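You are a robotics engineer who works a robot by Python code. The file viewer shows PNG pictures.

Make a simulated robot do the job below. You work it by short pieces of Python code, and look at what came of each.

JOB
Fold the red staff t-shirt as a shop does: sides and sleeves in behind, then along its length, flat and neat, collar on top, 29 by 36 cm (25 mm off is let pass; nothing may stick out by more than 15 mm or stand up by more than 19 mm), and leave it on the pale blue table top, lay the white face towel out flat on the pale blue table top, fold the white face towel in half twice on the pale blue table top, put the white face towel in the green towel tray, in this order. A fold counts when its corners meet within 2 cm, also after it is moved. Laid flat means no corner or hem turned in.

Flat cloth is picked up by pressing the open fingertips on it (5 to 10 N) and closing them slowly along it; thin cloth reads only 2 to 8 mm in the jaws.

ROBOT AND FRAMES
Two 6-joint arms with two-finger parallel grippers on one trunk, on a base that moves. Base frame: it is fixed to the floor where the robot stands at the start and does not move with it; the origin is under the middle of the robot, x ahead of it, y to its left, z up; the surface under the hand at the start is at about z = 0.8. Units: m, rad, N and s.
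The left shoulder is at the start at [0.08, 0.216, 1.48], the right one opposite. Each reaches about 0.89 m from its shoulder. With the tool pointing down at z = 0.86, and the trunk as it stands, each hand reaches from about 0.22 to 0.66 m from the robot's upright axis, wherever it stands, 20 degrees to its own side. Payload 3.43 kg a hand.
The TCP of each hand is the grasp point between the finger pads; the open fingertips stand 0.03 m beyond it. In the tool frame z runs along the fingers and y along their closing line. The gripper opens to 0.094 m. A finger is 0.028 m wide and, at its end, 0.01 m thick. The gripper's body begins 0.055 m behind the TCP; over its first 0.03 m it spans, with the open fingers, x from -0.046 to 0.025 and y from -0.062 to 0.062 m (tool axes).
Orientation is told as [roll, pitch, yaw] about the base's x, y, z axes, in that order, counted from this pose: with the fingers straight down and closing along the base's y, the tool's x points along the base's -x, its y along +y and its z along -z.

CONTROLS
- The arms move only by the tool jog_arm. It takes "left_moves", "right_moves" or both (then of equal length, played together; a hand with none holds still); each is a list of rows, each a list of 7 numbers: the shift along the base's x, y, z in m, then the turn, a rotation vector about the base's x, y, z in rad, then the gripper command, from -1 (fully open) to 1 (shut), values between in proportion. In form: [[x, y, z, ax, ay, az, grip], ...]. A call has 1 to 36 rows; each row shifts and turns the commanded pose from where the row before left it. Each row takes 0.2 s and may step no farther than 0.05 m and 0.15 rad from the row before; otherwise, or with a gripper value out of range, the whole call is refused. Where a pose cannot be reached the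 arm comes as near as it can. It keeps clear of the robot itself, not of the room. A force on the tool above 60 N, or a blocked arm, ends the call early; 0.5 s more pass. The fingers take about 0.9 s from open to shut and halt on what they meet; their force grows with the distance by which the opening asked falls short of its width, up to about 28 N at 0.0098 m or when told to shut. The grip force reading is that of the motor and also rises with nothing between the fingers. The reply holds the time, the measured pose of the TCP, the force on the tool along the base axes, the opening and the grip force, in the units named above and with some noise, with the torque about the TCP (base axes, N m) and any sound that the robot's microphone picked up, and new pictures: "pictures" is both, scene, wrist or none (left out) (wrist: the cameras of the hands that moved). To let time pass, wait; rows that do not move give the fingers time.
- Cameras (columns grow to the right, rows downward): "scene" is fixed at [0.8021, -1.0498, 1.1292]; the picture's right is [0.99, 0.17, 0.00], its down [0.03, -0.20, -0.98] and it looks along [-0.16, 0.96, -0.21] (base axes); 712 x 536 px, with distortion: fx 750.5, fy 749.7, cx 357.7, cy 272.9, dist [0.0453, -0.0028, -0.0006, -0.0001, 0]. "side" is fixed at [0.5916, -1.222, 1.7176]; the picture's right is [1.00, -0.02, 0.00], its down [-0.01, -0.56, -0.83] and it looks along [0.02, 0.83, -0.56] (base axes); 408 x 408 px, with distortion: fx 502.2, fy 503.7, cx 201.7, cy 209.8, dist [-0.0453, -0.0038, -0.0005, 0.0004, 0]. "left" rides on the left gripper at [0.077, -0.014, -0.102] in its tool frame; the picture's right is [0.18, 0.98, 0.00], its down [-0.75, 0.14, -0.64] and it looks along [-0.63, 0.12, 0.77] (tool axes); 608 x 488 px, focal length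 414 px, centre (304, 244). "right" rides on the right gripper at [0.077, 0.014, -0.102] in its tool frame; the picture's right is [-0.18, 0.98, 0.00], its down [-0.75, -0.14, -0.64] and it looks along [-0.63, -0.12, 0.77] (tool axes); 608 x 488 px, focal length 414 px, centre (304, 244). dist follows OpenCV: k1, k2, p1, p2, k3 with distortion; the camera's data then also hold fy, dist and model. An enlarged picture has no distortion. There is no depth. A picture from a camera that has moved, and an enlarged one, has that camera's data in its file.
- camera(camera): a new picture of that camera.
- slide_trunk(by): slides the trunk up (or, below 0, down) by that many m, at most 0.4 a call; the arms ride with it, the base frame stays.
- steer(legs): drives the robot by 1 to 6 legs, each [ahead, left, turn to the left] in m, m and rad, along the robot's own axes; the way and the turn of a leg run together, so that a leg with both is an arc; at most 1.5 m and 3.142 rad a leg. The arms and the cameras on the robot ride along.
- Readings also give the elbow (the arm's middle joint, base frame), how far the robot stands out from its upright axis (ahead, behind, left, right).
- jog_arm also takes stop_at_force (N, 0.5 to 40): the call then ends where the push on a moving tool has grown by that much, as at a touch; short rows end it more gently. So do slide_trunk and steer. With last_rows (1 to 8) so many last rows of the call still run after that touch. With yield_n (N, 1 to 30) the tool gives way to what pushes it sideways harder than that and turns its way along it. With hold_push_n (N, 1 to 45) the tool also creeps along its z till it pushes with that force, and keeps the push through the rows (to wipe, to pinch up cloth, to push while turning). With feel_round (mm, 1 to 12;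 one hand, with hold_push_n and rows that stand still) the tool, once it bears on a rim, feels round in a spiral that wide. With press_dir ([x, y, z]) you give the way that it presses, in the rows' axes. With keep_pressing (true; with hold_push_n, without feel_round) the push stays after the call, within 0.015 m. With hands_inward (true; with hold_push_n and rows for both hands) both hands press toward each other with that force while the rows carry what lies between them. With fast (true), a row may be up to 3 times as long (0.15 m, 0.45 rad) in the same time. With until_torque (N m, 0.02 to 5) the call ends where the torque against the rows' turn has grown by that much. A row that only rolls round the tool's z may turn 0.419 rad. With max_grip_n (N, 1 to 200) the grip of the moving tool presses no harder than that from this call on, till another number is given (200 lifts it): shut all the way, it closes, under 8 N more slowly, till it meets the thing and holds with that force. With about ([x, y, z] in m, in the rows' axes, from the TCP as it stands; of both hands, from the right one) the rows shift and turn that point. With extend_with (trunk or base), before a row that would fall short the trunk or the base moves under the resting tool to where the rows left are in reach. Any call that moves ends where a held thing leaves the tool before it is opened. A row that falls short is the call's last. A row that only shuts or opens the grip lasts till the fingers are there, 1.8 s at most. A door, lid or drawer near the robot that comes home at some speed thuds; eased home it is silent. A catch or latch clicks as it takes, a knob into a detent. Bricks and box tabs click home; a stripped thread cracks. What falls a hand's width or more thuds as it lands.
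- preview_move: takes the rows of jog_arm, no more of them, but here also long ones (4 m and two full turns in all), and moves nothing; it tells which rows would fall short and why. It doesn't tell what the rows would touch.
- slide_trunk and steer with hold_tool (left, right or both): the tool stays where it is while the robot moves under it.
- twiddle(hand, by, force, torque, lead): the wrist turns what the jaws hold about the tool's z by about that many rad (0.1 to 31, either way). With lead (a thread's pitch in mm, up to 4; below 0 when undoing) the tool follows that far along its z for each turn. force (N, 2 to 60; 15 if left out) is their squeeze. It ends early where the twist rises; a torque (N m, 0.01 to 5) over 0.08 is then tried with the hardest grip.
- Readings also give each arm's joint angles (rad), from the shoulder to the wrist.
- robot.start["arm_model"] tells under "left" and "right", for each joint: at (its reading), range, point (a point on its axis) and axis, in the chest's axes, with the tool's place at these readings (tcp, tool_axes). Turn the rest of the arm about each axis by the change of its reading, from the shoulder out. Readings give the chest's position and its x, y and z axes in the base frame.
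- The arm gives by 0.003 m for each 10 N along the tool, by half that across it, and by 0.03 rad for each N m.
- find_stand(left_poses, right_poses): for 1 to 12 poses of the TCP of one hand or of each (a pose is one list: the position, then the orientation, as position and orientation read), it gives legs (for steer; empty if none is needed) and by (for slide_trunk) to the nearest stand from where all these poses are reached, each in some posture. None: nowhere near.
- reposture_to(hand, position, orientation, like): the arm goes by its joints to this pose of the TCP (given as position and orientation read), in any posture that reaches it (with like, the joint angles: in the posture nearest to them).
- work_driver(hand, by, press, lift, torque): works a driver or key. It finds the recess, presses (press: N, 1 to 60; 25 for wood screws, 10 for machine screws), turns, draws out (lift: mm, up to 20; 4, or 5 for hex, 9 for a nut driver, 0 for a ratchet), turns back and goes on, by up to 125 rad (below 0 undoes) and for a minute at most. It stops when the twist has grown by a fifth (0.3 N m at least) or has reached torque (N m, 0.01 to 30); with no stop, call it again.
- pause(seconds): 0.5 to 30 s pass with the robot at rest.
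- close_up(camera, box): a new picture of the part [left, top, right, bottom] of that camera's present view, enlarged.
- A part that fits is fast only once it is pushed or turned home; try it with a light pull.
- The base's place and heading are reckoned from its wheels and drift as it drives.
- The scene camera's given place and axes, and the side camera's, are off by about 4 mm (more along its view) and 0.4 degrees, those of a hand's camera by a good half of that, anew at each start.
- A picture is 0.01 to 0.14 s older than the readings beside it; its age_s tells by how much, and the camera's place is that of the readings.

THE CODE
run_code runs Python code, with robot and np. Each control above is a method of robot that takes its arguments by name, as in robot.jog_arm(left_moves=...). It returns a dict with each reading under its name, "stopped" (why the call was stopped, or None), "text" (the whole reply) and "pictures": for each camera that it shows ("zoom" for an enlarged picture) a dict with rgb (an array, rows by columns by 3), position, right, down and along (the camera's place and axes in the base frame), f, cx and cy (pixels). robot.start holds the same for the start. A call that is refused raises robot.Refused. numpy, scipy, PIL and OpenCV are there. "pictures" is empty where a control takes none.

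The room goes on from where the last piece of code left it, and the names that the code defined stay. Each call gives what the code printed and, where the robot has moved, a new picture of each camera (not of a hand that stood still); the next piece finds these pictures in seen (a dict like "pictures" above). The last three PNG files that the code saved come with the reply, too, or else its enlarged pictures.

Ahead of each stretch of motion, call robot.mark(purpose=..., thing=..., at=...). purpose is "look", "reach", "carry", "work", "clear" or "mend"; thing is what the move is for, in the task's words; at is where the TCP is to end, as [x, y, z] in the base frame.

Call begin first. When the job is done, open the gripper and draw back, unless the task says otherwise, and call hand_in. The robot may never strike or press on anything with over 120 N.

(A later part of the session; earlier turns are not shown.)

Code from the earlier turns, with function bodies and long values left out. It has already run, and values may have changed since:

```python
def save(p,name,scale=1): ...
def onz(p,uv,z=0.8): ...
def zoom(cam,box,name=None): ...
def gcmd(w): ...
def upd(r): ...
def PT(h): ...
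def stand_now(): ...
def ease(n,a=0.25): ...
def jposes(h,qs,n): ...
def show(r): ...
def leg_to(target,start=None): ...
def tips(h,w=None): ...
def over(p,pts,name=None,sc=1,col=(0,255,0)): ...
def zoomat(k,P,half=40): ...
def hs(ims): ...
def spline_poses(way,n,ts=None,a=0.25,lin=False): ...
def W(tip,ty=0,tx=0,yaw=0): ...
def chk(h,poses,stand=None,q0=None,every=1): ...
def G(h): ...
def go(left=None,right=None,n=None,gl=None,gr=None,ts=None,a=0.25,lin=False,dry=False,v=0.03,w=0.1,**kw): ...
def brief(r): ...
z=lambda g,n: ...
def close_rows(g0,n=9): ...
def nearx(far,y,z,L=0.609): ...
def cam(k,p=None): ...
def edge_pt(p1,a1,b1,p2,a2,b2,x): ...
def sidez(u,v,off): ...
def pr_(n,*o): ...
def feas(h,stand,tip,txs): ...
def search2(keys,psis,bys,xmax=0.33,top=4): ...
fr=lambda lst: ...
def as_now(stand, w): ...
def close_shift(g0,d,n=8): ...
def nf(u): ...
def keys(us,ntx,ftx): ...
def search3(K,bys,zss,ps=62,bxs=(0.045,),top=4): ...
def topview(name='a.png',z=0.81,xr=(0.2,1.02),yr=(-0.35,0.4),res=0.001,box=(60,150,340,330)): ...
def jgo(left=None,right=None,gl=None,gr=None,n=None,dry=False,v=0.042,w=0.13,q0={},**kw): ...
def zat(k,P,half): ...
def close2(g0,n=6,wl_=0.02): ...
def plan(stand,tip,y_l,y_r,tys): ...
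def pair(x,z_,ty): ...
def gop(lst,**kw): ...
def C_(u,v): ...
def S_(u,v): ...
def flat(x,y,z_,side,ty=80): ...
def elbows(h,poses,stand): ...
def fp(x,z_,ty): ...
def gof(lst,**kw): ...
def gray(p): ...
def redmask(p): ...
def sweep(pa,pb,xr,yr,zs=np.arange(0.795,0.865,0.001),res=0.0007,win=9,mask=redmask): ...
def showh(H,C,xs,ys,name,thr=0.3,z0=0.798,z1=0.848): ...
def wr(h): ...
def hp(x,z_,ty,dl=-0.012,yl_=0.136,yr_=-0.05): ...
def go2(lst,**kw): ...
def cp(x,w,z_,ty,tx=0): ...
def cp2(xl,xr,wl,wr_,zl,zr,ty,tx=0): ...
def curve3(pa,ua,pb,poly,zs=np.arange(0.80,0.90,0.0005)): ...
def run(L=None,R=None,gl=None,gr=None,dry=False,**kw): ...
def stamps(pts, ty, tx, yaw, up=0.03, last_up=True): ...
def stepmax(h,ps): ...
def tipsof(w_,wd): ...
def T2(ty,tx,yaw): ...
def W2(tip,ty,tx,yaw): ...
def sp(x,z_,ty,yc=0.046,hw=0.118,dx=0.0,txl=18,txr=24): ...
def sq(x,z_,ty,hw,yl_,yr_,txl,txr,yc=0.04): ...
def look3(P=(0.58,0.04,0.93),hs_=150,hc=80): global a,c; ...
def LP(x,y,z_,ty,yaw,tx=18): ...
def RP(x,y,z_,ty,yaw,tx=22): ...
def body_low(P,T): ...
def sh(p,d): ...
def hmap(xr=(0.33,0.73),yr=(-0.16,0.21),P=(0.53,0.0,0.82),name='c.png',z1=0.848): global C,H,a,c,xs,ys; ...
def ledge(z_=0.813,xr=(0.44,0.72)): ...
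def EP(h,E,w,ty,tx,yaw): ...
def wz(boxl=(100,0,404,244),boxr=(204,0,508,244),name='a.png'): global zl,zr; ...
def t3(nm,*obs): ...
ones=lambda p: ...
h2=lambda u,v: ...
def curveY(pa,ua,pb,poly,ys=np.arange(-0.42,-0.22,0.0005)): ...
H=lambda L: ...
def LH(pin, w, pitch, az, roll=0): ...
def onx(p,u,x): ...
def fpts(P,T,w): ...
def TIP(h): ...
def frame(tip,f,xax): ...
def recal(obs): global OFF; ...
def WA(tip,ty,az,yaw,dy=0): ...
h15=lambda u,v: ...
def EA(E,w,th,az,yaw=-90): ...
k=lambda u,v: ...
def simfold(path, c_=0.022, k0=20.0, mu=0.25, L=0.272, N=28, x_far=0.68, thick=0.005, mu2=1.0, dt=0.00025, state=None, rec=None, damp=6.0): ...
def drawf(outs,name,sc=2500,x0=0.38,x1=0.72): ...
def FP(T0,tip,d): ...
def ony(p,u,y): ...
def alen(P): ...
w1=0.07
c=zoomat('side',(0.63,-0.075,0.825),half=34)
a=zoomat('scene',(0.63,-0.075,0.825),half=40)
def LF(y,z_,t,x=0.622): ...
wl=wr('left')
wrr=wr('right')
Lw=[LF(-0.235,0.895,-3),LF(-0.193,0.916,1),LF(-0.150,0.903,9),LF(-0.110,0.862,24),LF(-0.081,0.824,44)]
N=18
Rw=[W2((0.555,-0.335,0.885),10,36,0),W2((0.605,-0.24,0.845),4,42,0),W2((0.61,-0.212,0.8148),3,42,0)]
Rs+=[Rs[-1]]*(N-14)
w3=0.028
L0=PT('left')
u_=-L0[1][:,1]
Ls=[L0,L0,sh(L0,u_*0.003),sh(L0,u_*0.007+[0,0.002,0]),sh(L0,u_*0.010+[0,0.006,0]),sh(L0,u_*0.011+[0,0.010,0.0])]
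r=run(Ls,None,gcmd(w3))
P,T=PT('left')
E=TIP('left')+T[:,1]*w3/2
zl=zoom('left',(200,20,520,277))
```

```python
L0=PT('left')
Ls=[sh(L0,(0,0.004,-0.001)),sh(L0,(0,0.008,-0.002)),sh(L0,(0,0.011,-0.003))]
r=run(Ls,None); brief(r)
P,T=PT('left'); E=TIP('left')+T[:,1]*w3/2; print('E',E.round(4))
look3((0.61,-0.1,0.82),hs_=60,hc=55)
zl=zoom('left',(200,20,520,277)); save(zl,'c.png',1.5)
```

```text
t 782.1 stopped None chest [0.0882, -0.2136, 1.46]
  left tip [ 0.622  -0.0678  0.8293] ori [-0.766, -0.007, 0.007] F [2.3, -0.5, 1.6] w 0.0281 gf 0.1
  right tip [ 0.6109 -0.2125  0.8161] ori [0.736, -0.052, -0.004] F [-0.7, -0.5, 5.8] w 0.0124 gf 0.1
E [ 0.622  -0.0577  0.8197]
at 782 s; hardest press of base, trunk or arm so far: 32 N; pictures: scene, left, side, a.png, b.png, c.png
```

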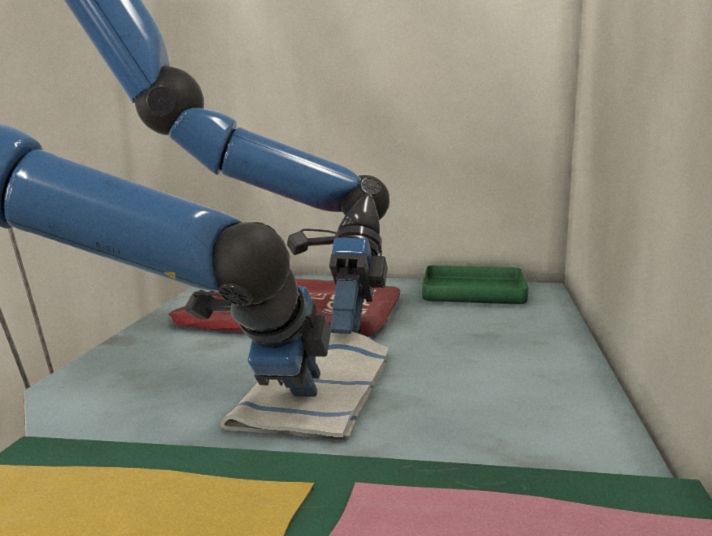

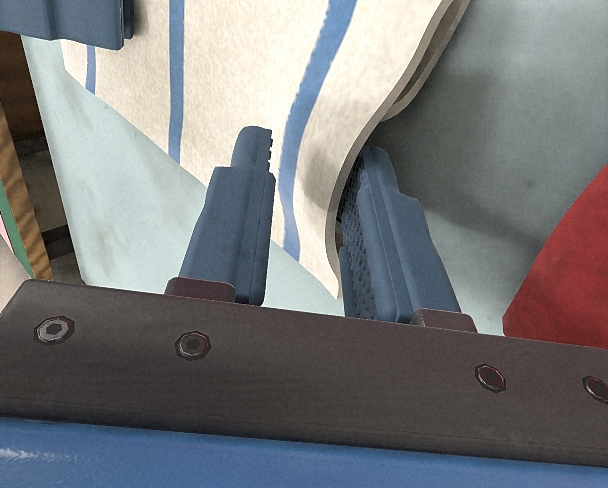

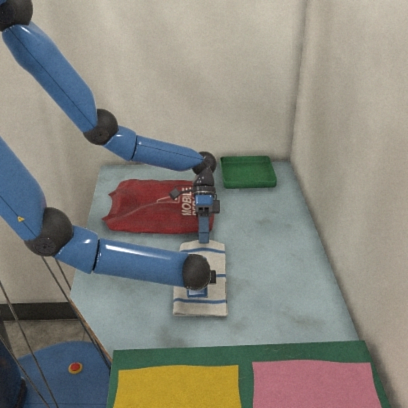

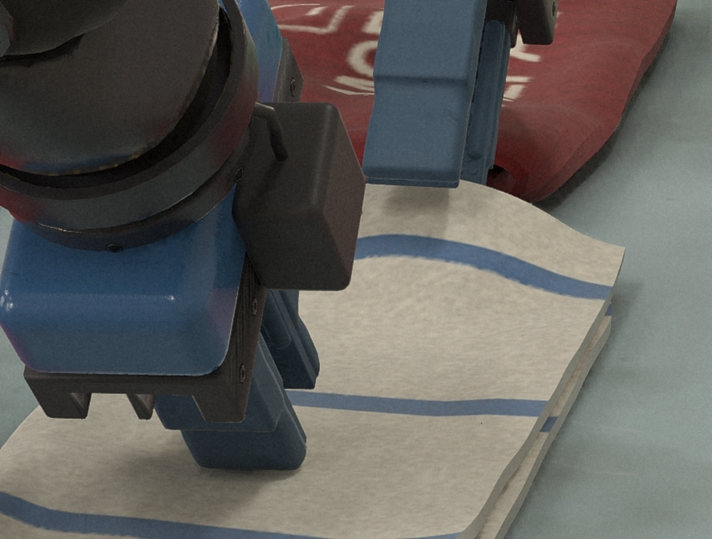

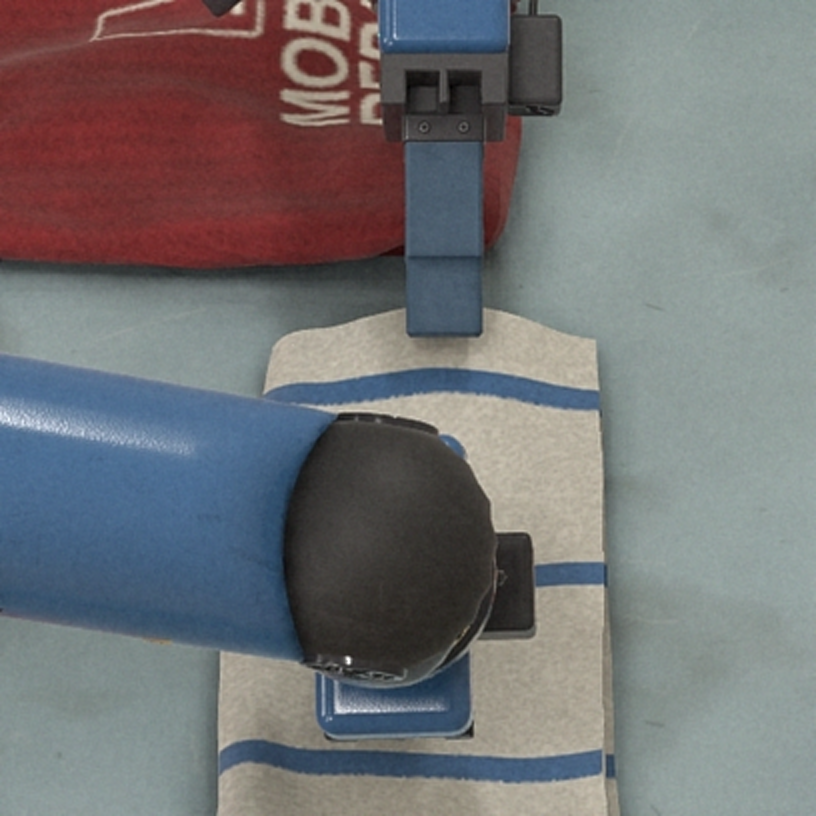

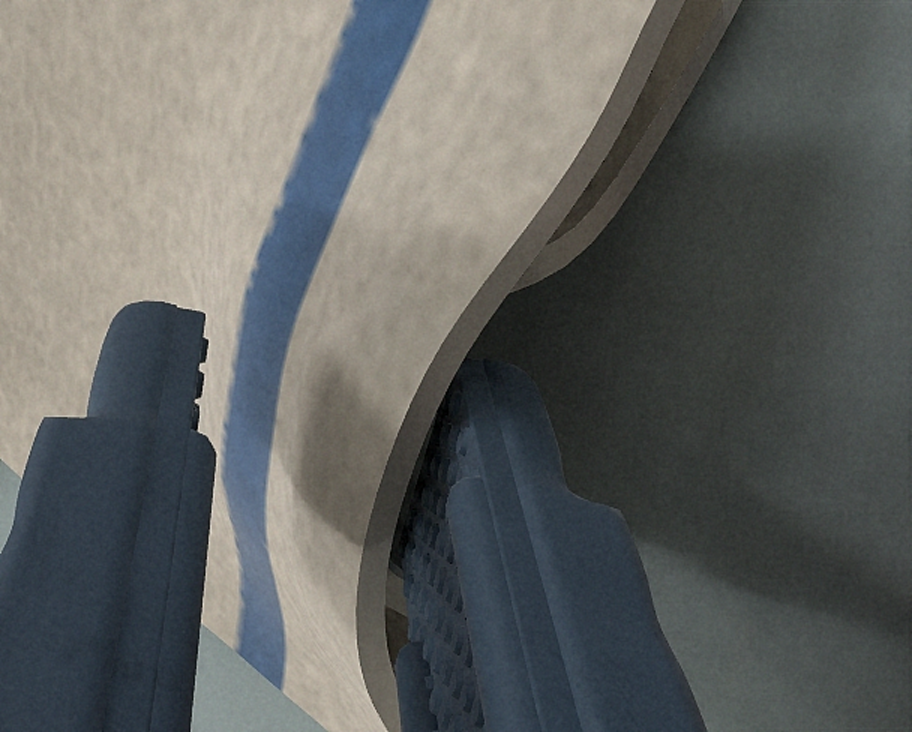

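```python
Ls=[EA((0.622,y,z_),w3,t,-90,90) for y,z_,t in [(-0.060,0.825,43),(-0.064,0.832,41),(-0.070,0.839,38),(-0.076,0.845,35)]]
r=run(Ls,None); brief(r)
look3((0.61,-0.1,0.82),hs_=60,hc=55)
zl=zoom('left',(200,0,560,289)); save(zl,'c.png',1.5)
```

```text
t 783.4 stopped None chest [0.0881, -0.214, 1.46]
  left tip [ 0.6214 -0.0877  0.8524] ori [-0.611, 0.009, -0.002] F [2.8, 0.0, 0.8] w 0.0281 gf 0.0
  right tip [ 0.6111 -0.2123  0.8161] ori [0.738, -0.054, -0.004] F [-0.4, -0.5, 5.9] w 0.0124 gf 0.1
at 784 s; hardest press of base, trunk or arm so far: 32 N; pictures: scene, left, side, a.png, b.png, c.png
```

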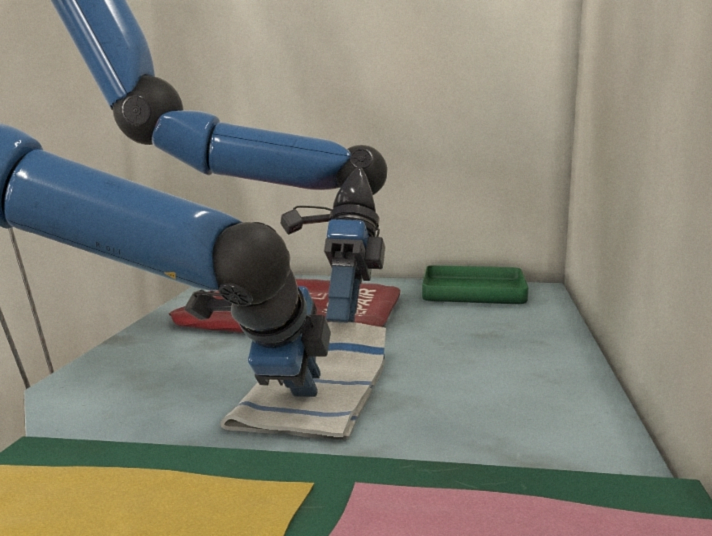

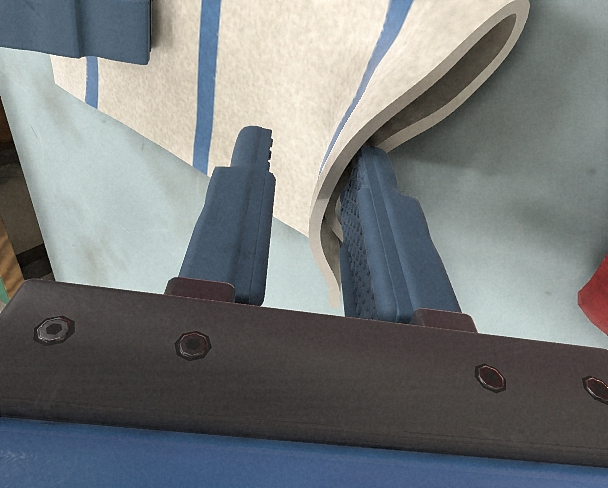

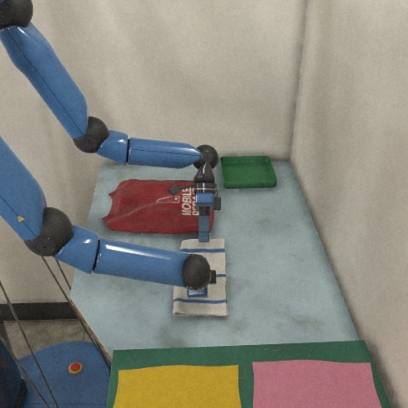

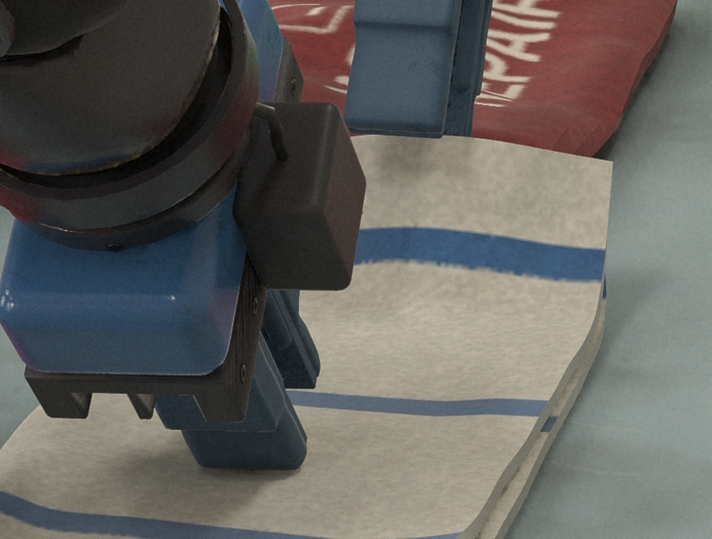

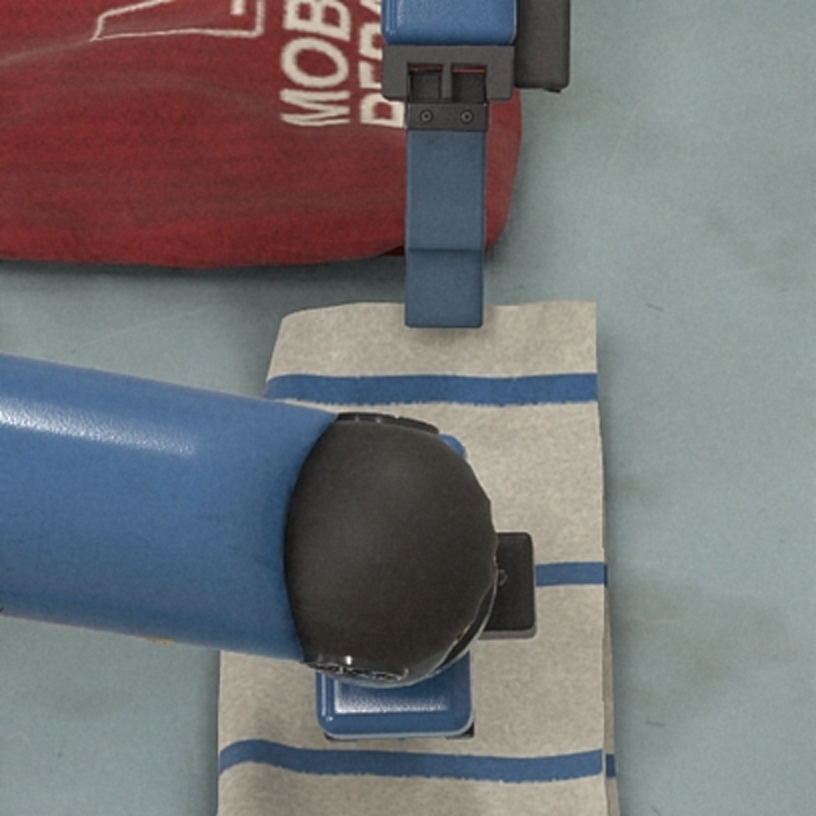

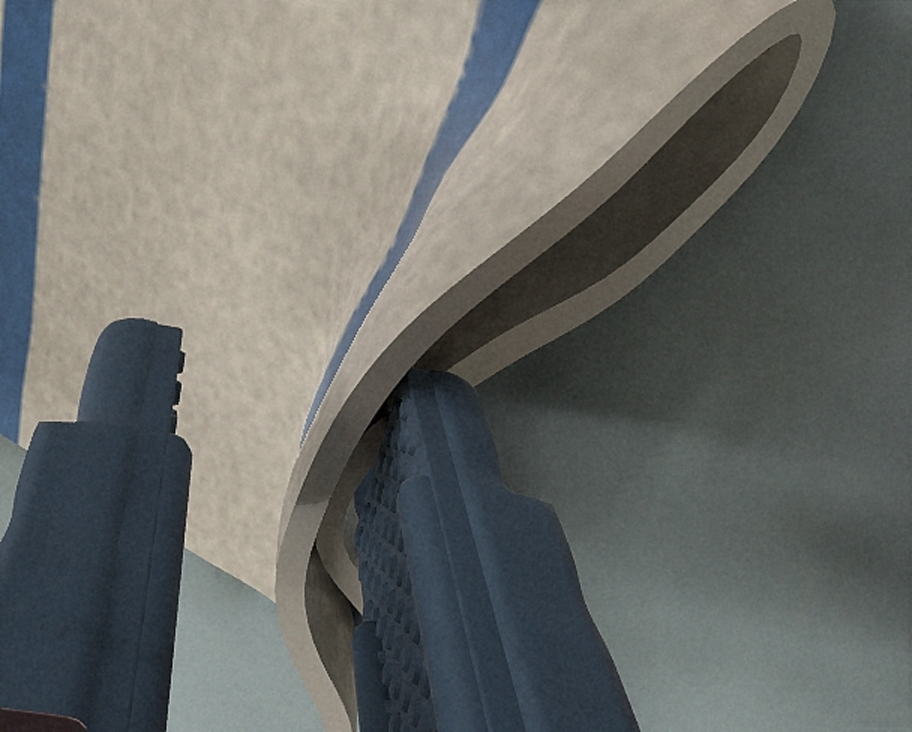

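```python
P,T=PT('left'); E=TIP('left')+T[:,1]*w3/2; print('E',E.round(4))
for u in [(815,60),(740,195),(620,292),(520,337),(462,375),(375,440),(340,490),(328,535),(358,600)]:
    print(u,[onz(zl,h15(*u),z_).round(3).tolist() for z_ in (0.805,0.815,0.825,0.835)])
z2=zoom('left',(290,120,400,208)); 
def bright2(p,g=0.55): return (255*(np.asarray(p['rgb'])/255.)**g).astype(np.uint8)
z3=zoom('left',(290,160,400,248))
save(np.hstack([bright2(z2),bright2(z3)]),'a.png',1.3)
a=zoomat('scene',(0.68,-0.07,0.82),half=45); c=zoomat('side',(0.66,-0.07,0.82),half=34); save(a,'b.png',1.3)
```

```text
E [ 0.6214 -0.0762  0.8445]
(815, 60) [[0.563, -0.048, 0.805], [0.562, -0.046, 0.815], [0.561, -0.045, 0.825], [0.56, -0.043, 0.835]]
(740, 195) [[0.581, -0.049, 0.805], [0.579, -0.048, 0.815], [0.577, -0.046, 0.825], [0.574, -0.045, 0.835]]
(620, 292) [[0.599, -0.059, 0.805], [0.596, -0.057, 0.815], [0.592, -0.055, 0.825], [0.589, -0.053, 0.835]]
(520, 337) [[0.611, -0.072, 0.805], [0.608, -0.069, 0.815], [0.604, -0.066, 0.825], [0.6, -0.063, 0.835]]
(462, 375) [[0.622, -0.079, 0.805], [0.617, -0.076, 0.815], [0.613, -0.072, 0.825], [0.608, -0.069, 0.835]]
(375, 440) [[0.641, -0.091, 0.805], [0.635, -0.087, 0.815], [0.629, -0.083, 0.825], [0.624, -0.079, 0.835]]
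(340, 490) [[0.654, -0.095, 0.805], [0.648, -0.091, 0.815], [0.641, -0.087, 0.825], [0.635, -0.082, 0.835]]
(328, 535) [[0.665, -0.095, 0.805], [0.658, -0.091, 0.815], [0.651, -0.087, 0.825], [0.644, -0.082, 0.835]]
(358, 600) [[0.676, -0.085, 0.805], [0.668, -0.081, 0.815], [0.66, -0.077, 0.825], [0.652, -0.074, 0.835]]
at 784 s; hardest press of base, trunk or arm so far: 32 N; pictures: a.png, b.png
```

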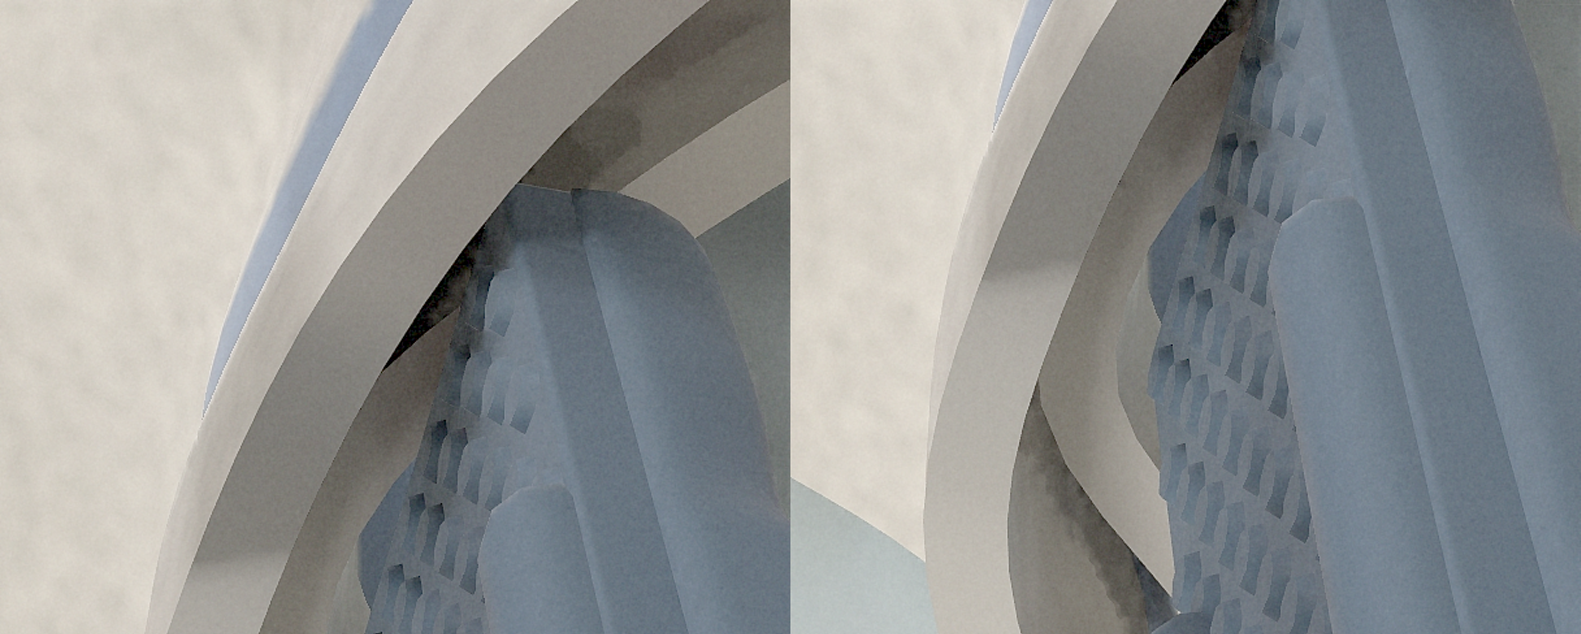

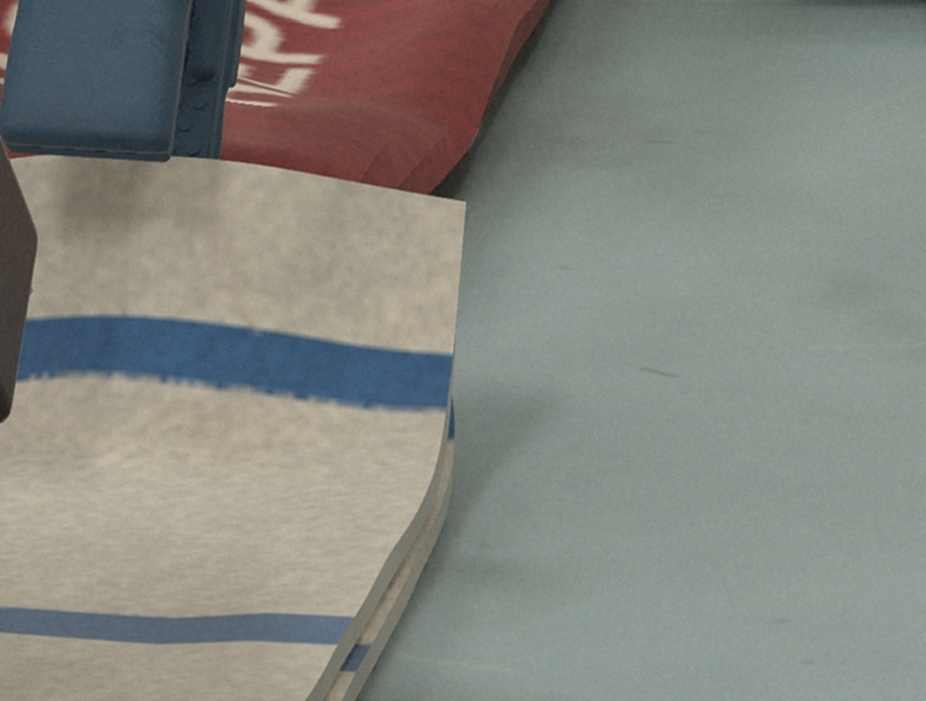

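```python
Ls=[EA((0.622,y,z_),w3,t,-90,90) for y,z_,t in [(-0.082,0.850,32),(-0.090,0.857,28),(-0.099,0.863,24),(-0.106,0.866,21)]]
r=run(Ls,None); brief(r)
look3((0.63,-0.1,0.83),hs_=60,hc=55)
zl=zoom('left',(200,0,560,289)); save(bright2(zl,0.75),'c.png',1.5)
```

```text
t 784.9 stopped None chest [0.0883, -0.2137, 1.46]
  left tip [ 0.6227 -0.1191  0.8712] ori [-0.365, -0.005, 0.002] F [1.9, 0.3, 1.5] w 0.0281 gf 0.0
  right tip [ 0.6112 -0.2123  0.8161] ori [0.737, -0.054, -0.004] F [-0.7, -0.3, 5.8] w 0.0124 gf 0.1
at 785 s; hardest press of base, trunk or arm so far: 32 N; pictures: scene, left, side, a.png, b.png, c.png
```

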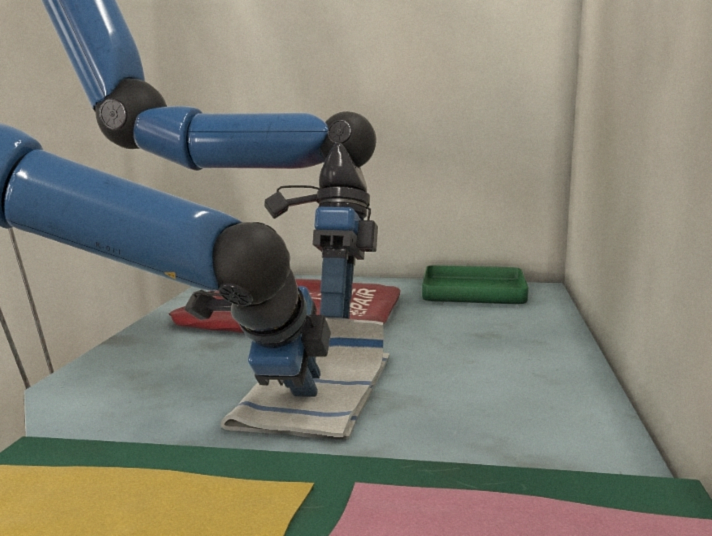

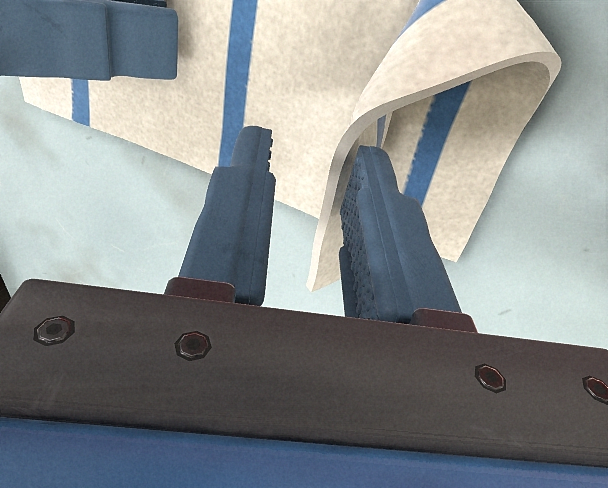

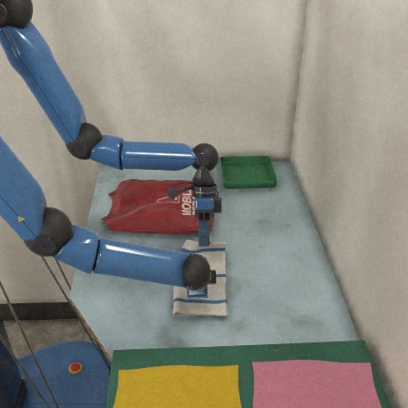

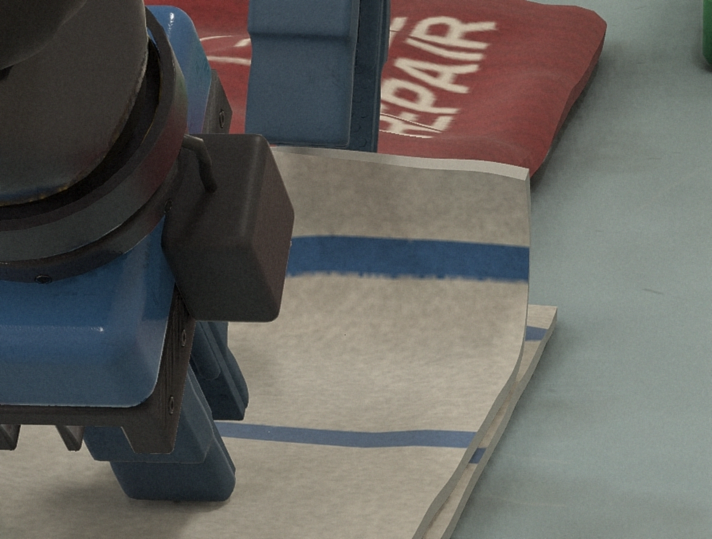

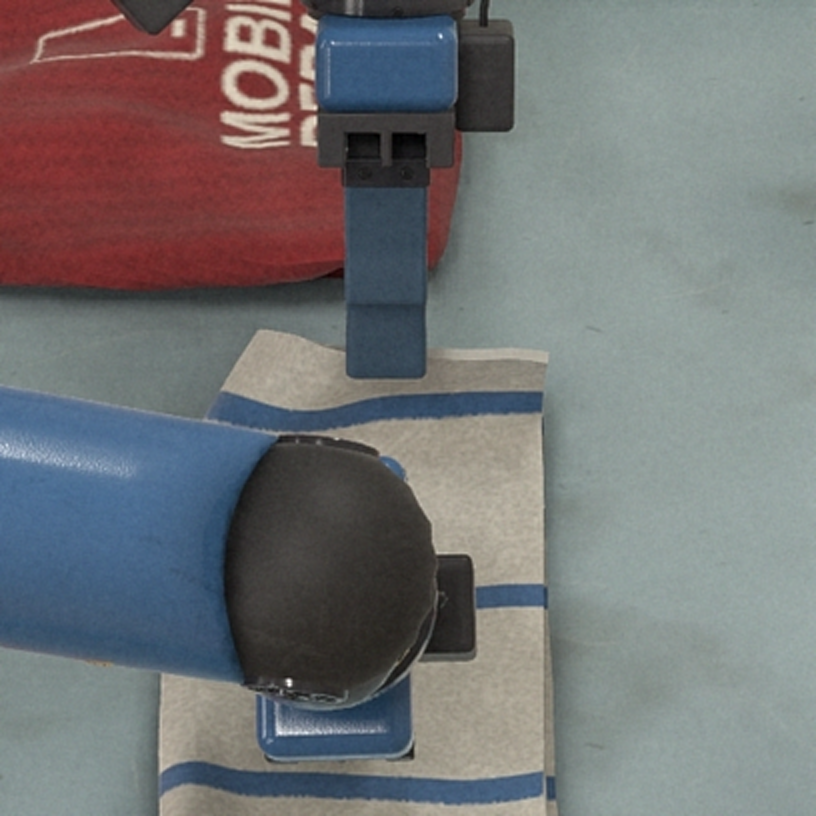

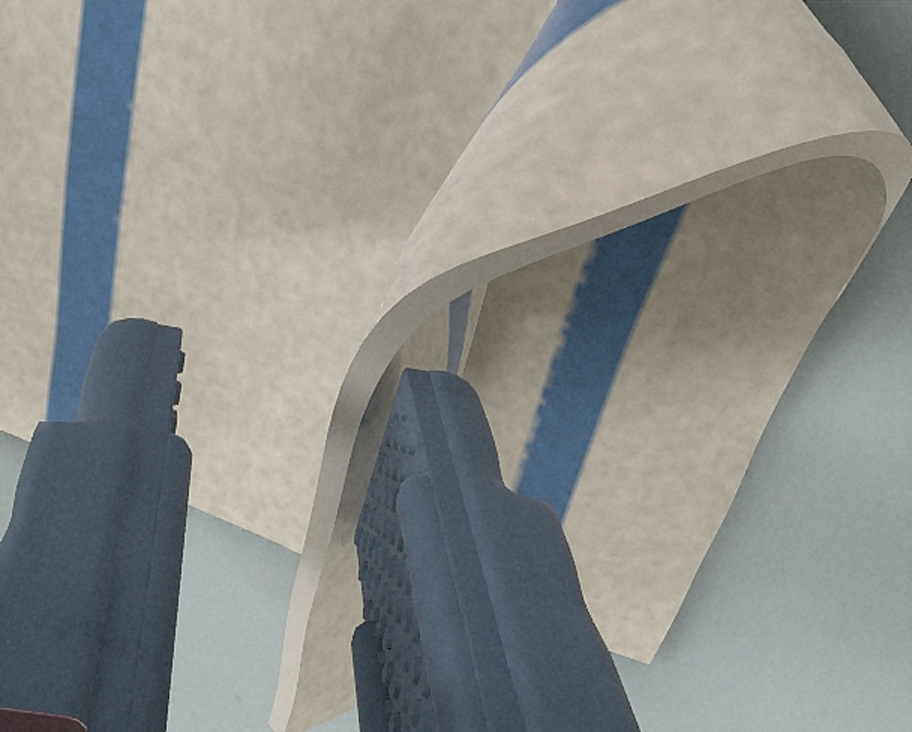

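```python
print([onz(zl,h15(*u),0.805).round(4) for u in [(650,662),(720,520),(780,400)]])
seq=[(-0.098,0.862,23,0.028),(-0.086,0.854,26,0.028),(-0.074,0.843,28,0.028),(-0.062,0.831,27,0.028),(-0.052,0.822,24,0.032),(-0.043,0.818,19,0.044),(-0.036,0.816,14,0.058),(-0.034,0.811,10,0.068),(-0.035,0.804,8.5,0.07),(-0.036,0.8012,8.5,0.07)]
Ls=[EA((0.622,y,z_),w_,t,-90,90) for y,z_,t,w_ in seq]
gl=[gcmd(w_) for w_ in (0.028,0.028,0.028,0.036,0.05,0.064,0.07,0.07,0.07,0.07)]
robot.mark(purpose='mend',thing='white face towel',at=[float(v) for v in Ls[-1][0]])
r=run(Ls,None,gl); brief(r)
look3((0.63,-0.1,0.82),hs_=60,hc=55)
zl=zoom('left',(250,20,570,277)); save(bright2(zl,0.75),'c.png',1.5)
```

```text
[array([ 0.6812, -0.043 ,  0.805 ]), array([ 0.6442, -0.0449,  0.805 ]), array([ 0.6184, -0.0461,  0.805 ])]
t 787.3 stopped None chest [0.088, -0.2137, 1.4601]
  left tip [ 0.6216 -0.0701  0.807 ] ori [-0.152, 0.0, -0.004] F [1.7, 0.8, 6.2] w 0.0705 gf 0.1
  right tip [ 0.6111 -0.2123  0.8162] ori [0.737, -0.054, -0.004] F [0.0, -0.1, 5.4] w 0.0124 gf 0.0
at 787 s; hardest press of base, trunk or arm so far: 32 N; pictures: scene, left, side, a.png, b.png, c.png
```

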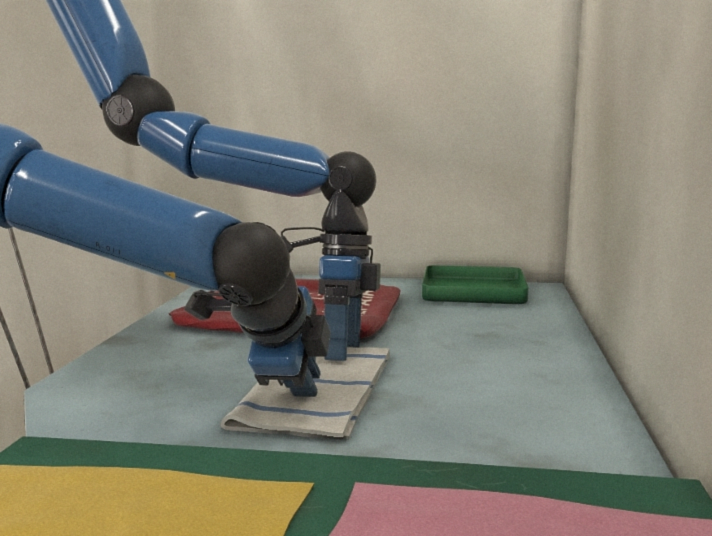

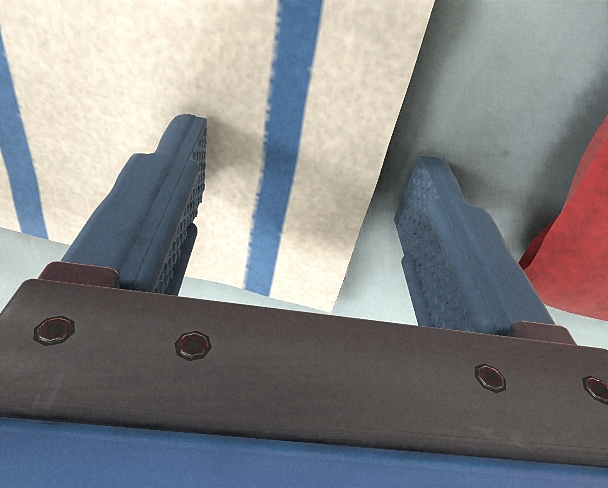

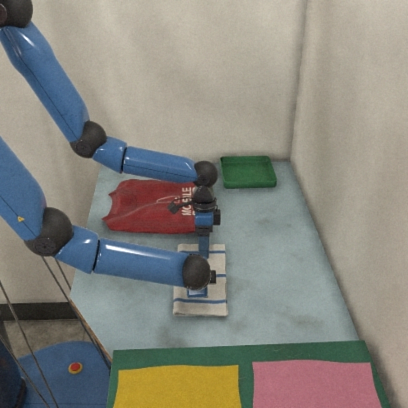

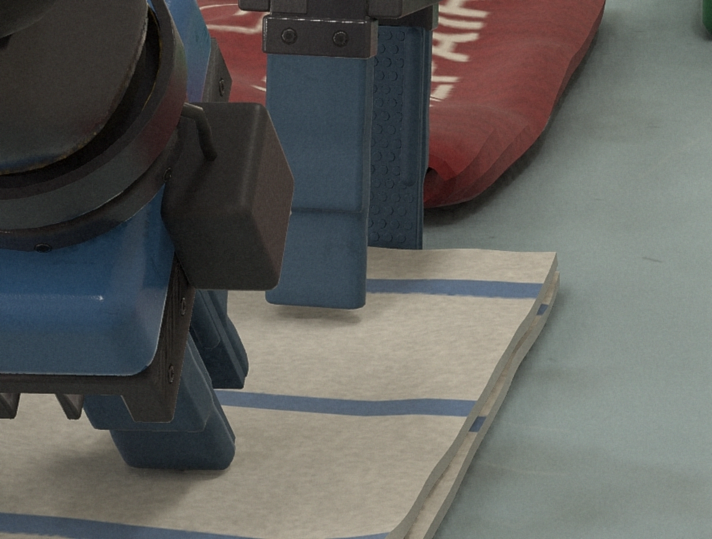

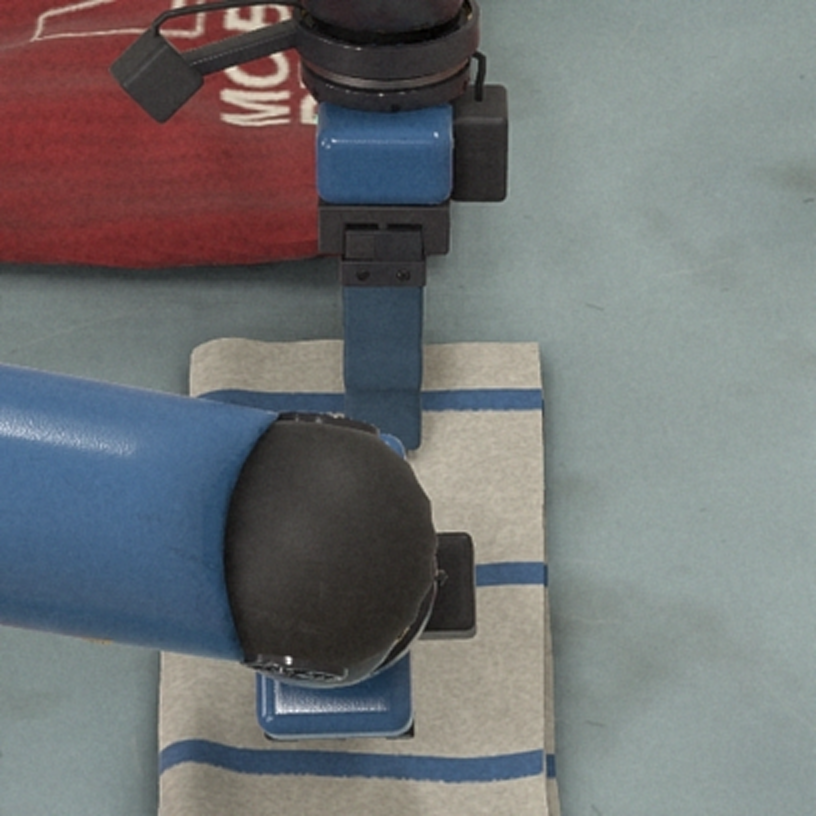

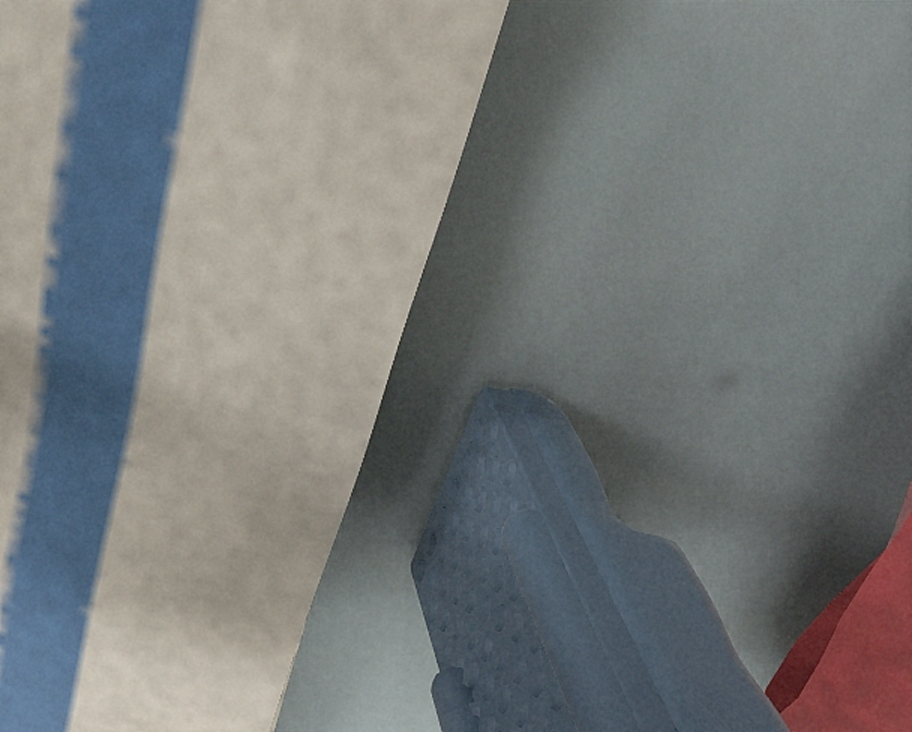

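```python
print(onz(zl,h15(485,390),0.8018).round(4),[onz(zl,h15(*u),0.811).round(4) for u in [(390,380),(340,520)]])
y0=-0.0462
Ls=[EA((0.622,y0-d,z_+0.0006),w1,t,-90,90) for d,z_,t in [(-0.005,0.8012,8.5),(-0.0015,0.8012,8.5),(0.001,0.8013,8.5),(0.0025,0.8045,14),(0.0045,0.809,21),(0.007,0.814,27),(0.010,0.819,31),(0.0135,0.822,33)]]
robot.mark(purpose='reach',thing='white face towel',at=[0.622,-0.047,0.85])
r=run(Ls,None); brief(r)
if r:
    look3((0.63,-0.1,0.82),hs_=60,hc=55)
    zl=zoom('left',(300,100,500,261)); save(bright2(zl,0.7),'c.png',1.5)
```

```text
[ 0.6072 -0.0324  0.8018] [array([ 0.6046, -0.0454,  0.811 ]), array([ 0.6247, -0.0457,  0.811 ])]
t 789.4 stopped None chest [0.0882, -0.2137, 1.46]
  left tip [ 0.6221 -0.0892  0.8404] ori [-0.569, 0.0, -0.002] F [1.4, 0.2, -0.9] w 0.0707 gf 0.0
  right tip [ 0.6111 -0.2122  0.8161] ori [0.738, -0.054, -0.004] F [-0.5, -0.1, 5.7] w 0.0124 gf 0.1
at 790 s; hardest press of base, trunk or arm so far: 32 N; pictures: scene, left, side, a.png, b.png, c.png
```

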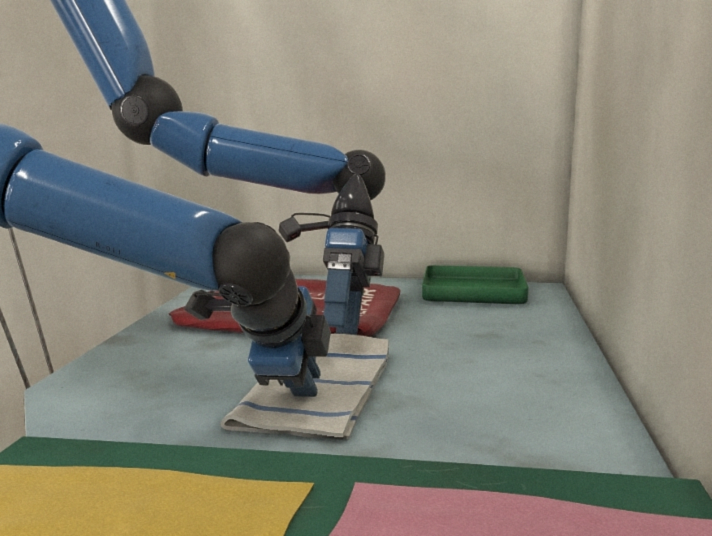

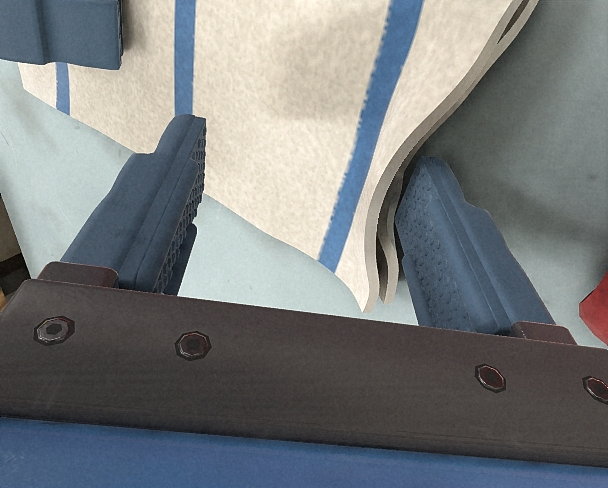

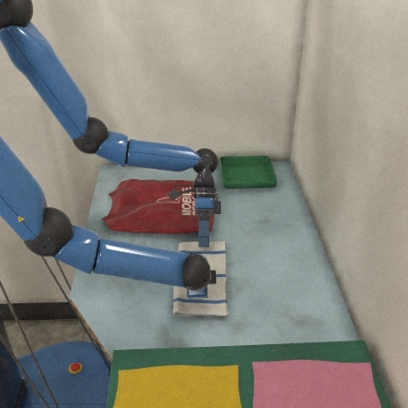

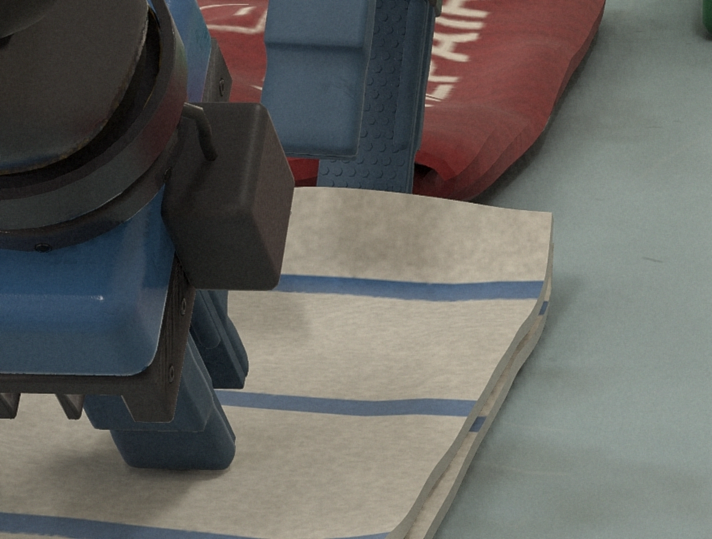

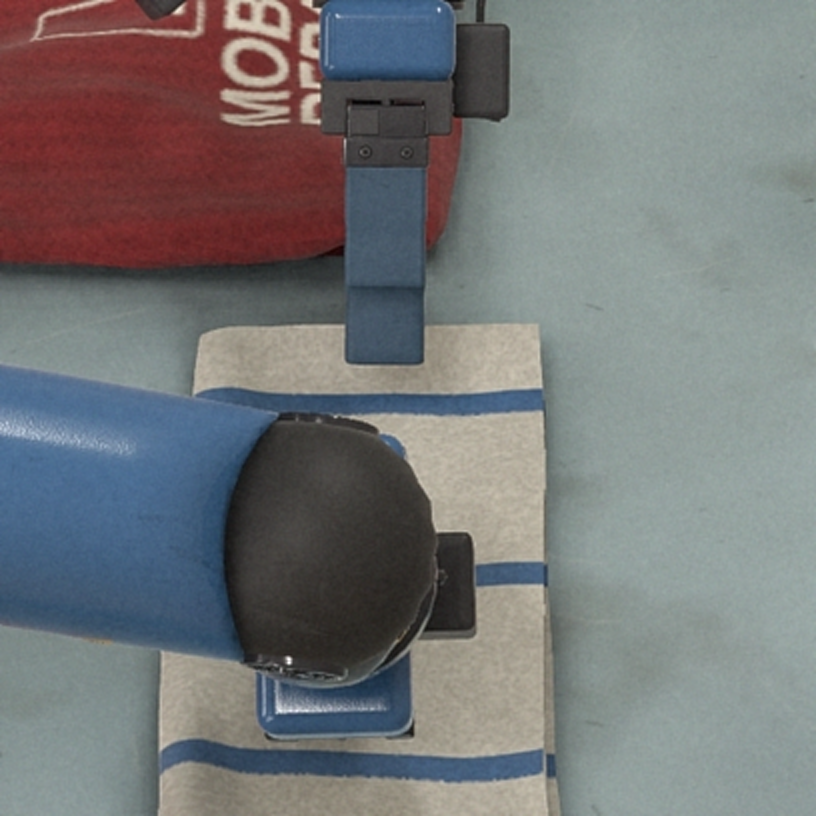

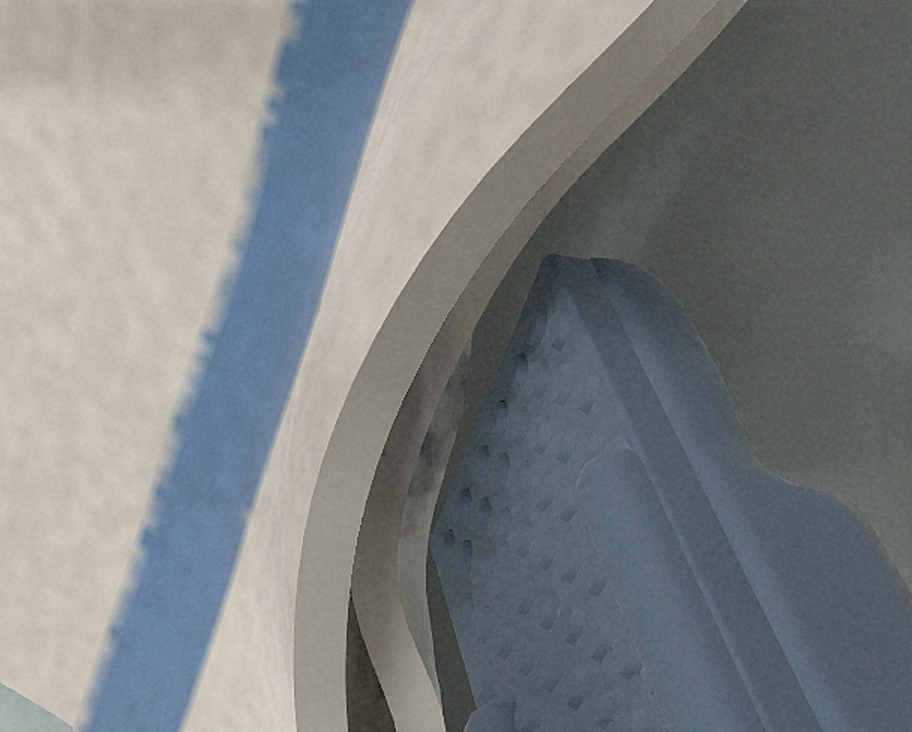

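```python
cmdw=[0.07,0.062,0.054,0.046,0.038,0.030,0.022,0.014,0.0,0.0,0.0]
actw=[0.0705,0.069,0.062,0.054,0.046,0.038,0.030,0.022,0.014,0.008,0.007]
ths=[30,27,25,24,24,24,24,24,24,24,24]
Ls=[EA((0.622,-0.0612-0.001*min(i,1),0.8205),w_,t,-90,90) for i,(w_,t) in enumerate(zip(actw,ths))]
r=run(Ls,None,[gcmd(w_) for w_ in cmdw]); brief(r)
if r['left_gripper_force']<5: r=upd(robot.pause(seconds=0.6)); brief(r)
look3((0.63,-0.1,0.82),hs_=60,hc=55)
zl=zoom('left',(230,60,450,237)); save(bright2(zl,0.7),'c.png',1.5)
```

```text
t 792.2 stopped None chest [0.0882, -0.2137, 1.46]
  left tip [ 0.6218 -0.0652  0.8226] ori [-0.424, -0.002, 0.002] F [1.3, -0.8, 1.4] w 0.0267 gf 0.1
  right tip [ 0.6111 -0.2122  0.8161] ori [0.737, -0.054, -0.004] F [-0.3, -0.1, 5.7] w 0.0124 gf 0.0
t 793.1 stopped None chest [0.0882, -0.2136, 1.46]
  left tip [ 0.6215 -0.0654  0.8229] ori [-0.426, 0.003, 0.002] F [2.1, 0.2, 1.8] w 0.0057 gf 0.6
  right tip [ 0.6111 -0.2122  0.8161] ori [0.737, -0.054, -0.004] F [-0.3, -0.1, 5.6] w 0.0124 gf 0.1
at 793 s; hardest press of base, trunk or arm so far: 32 N; pictures: scene, left, side, a.png, b.png, c.png
```

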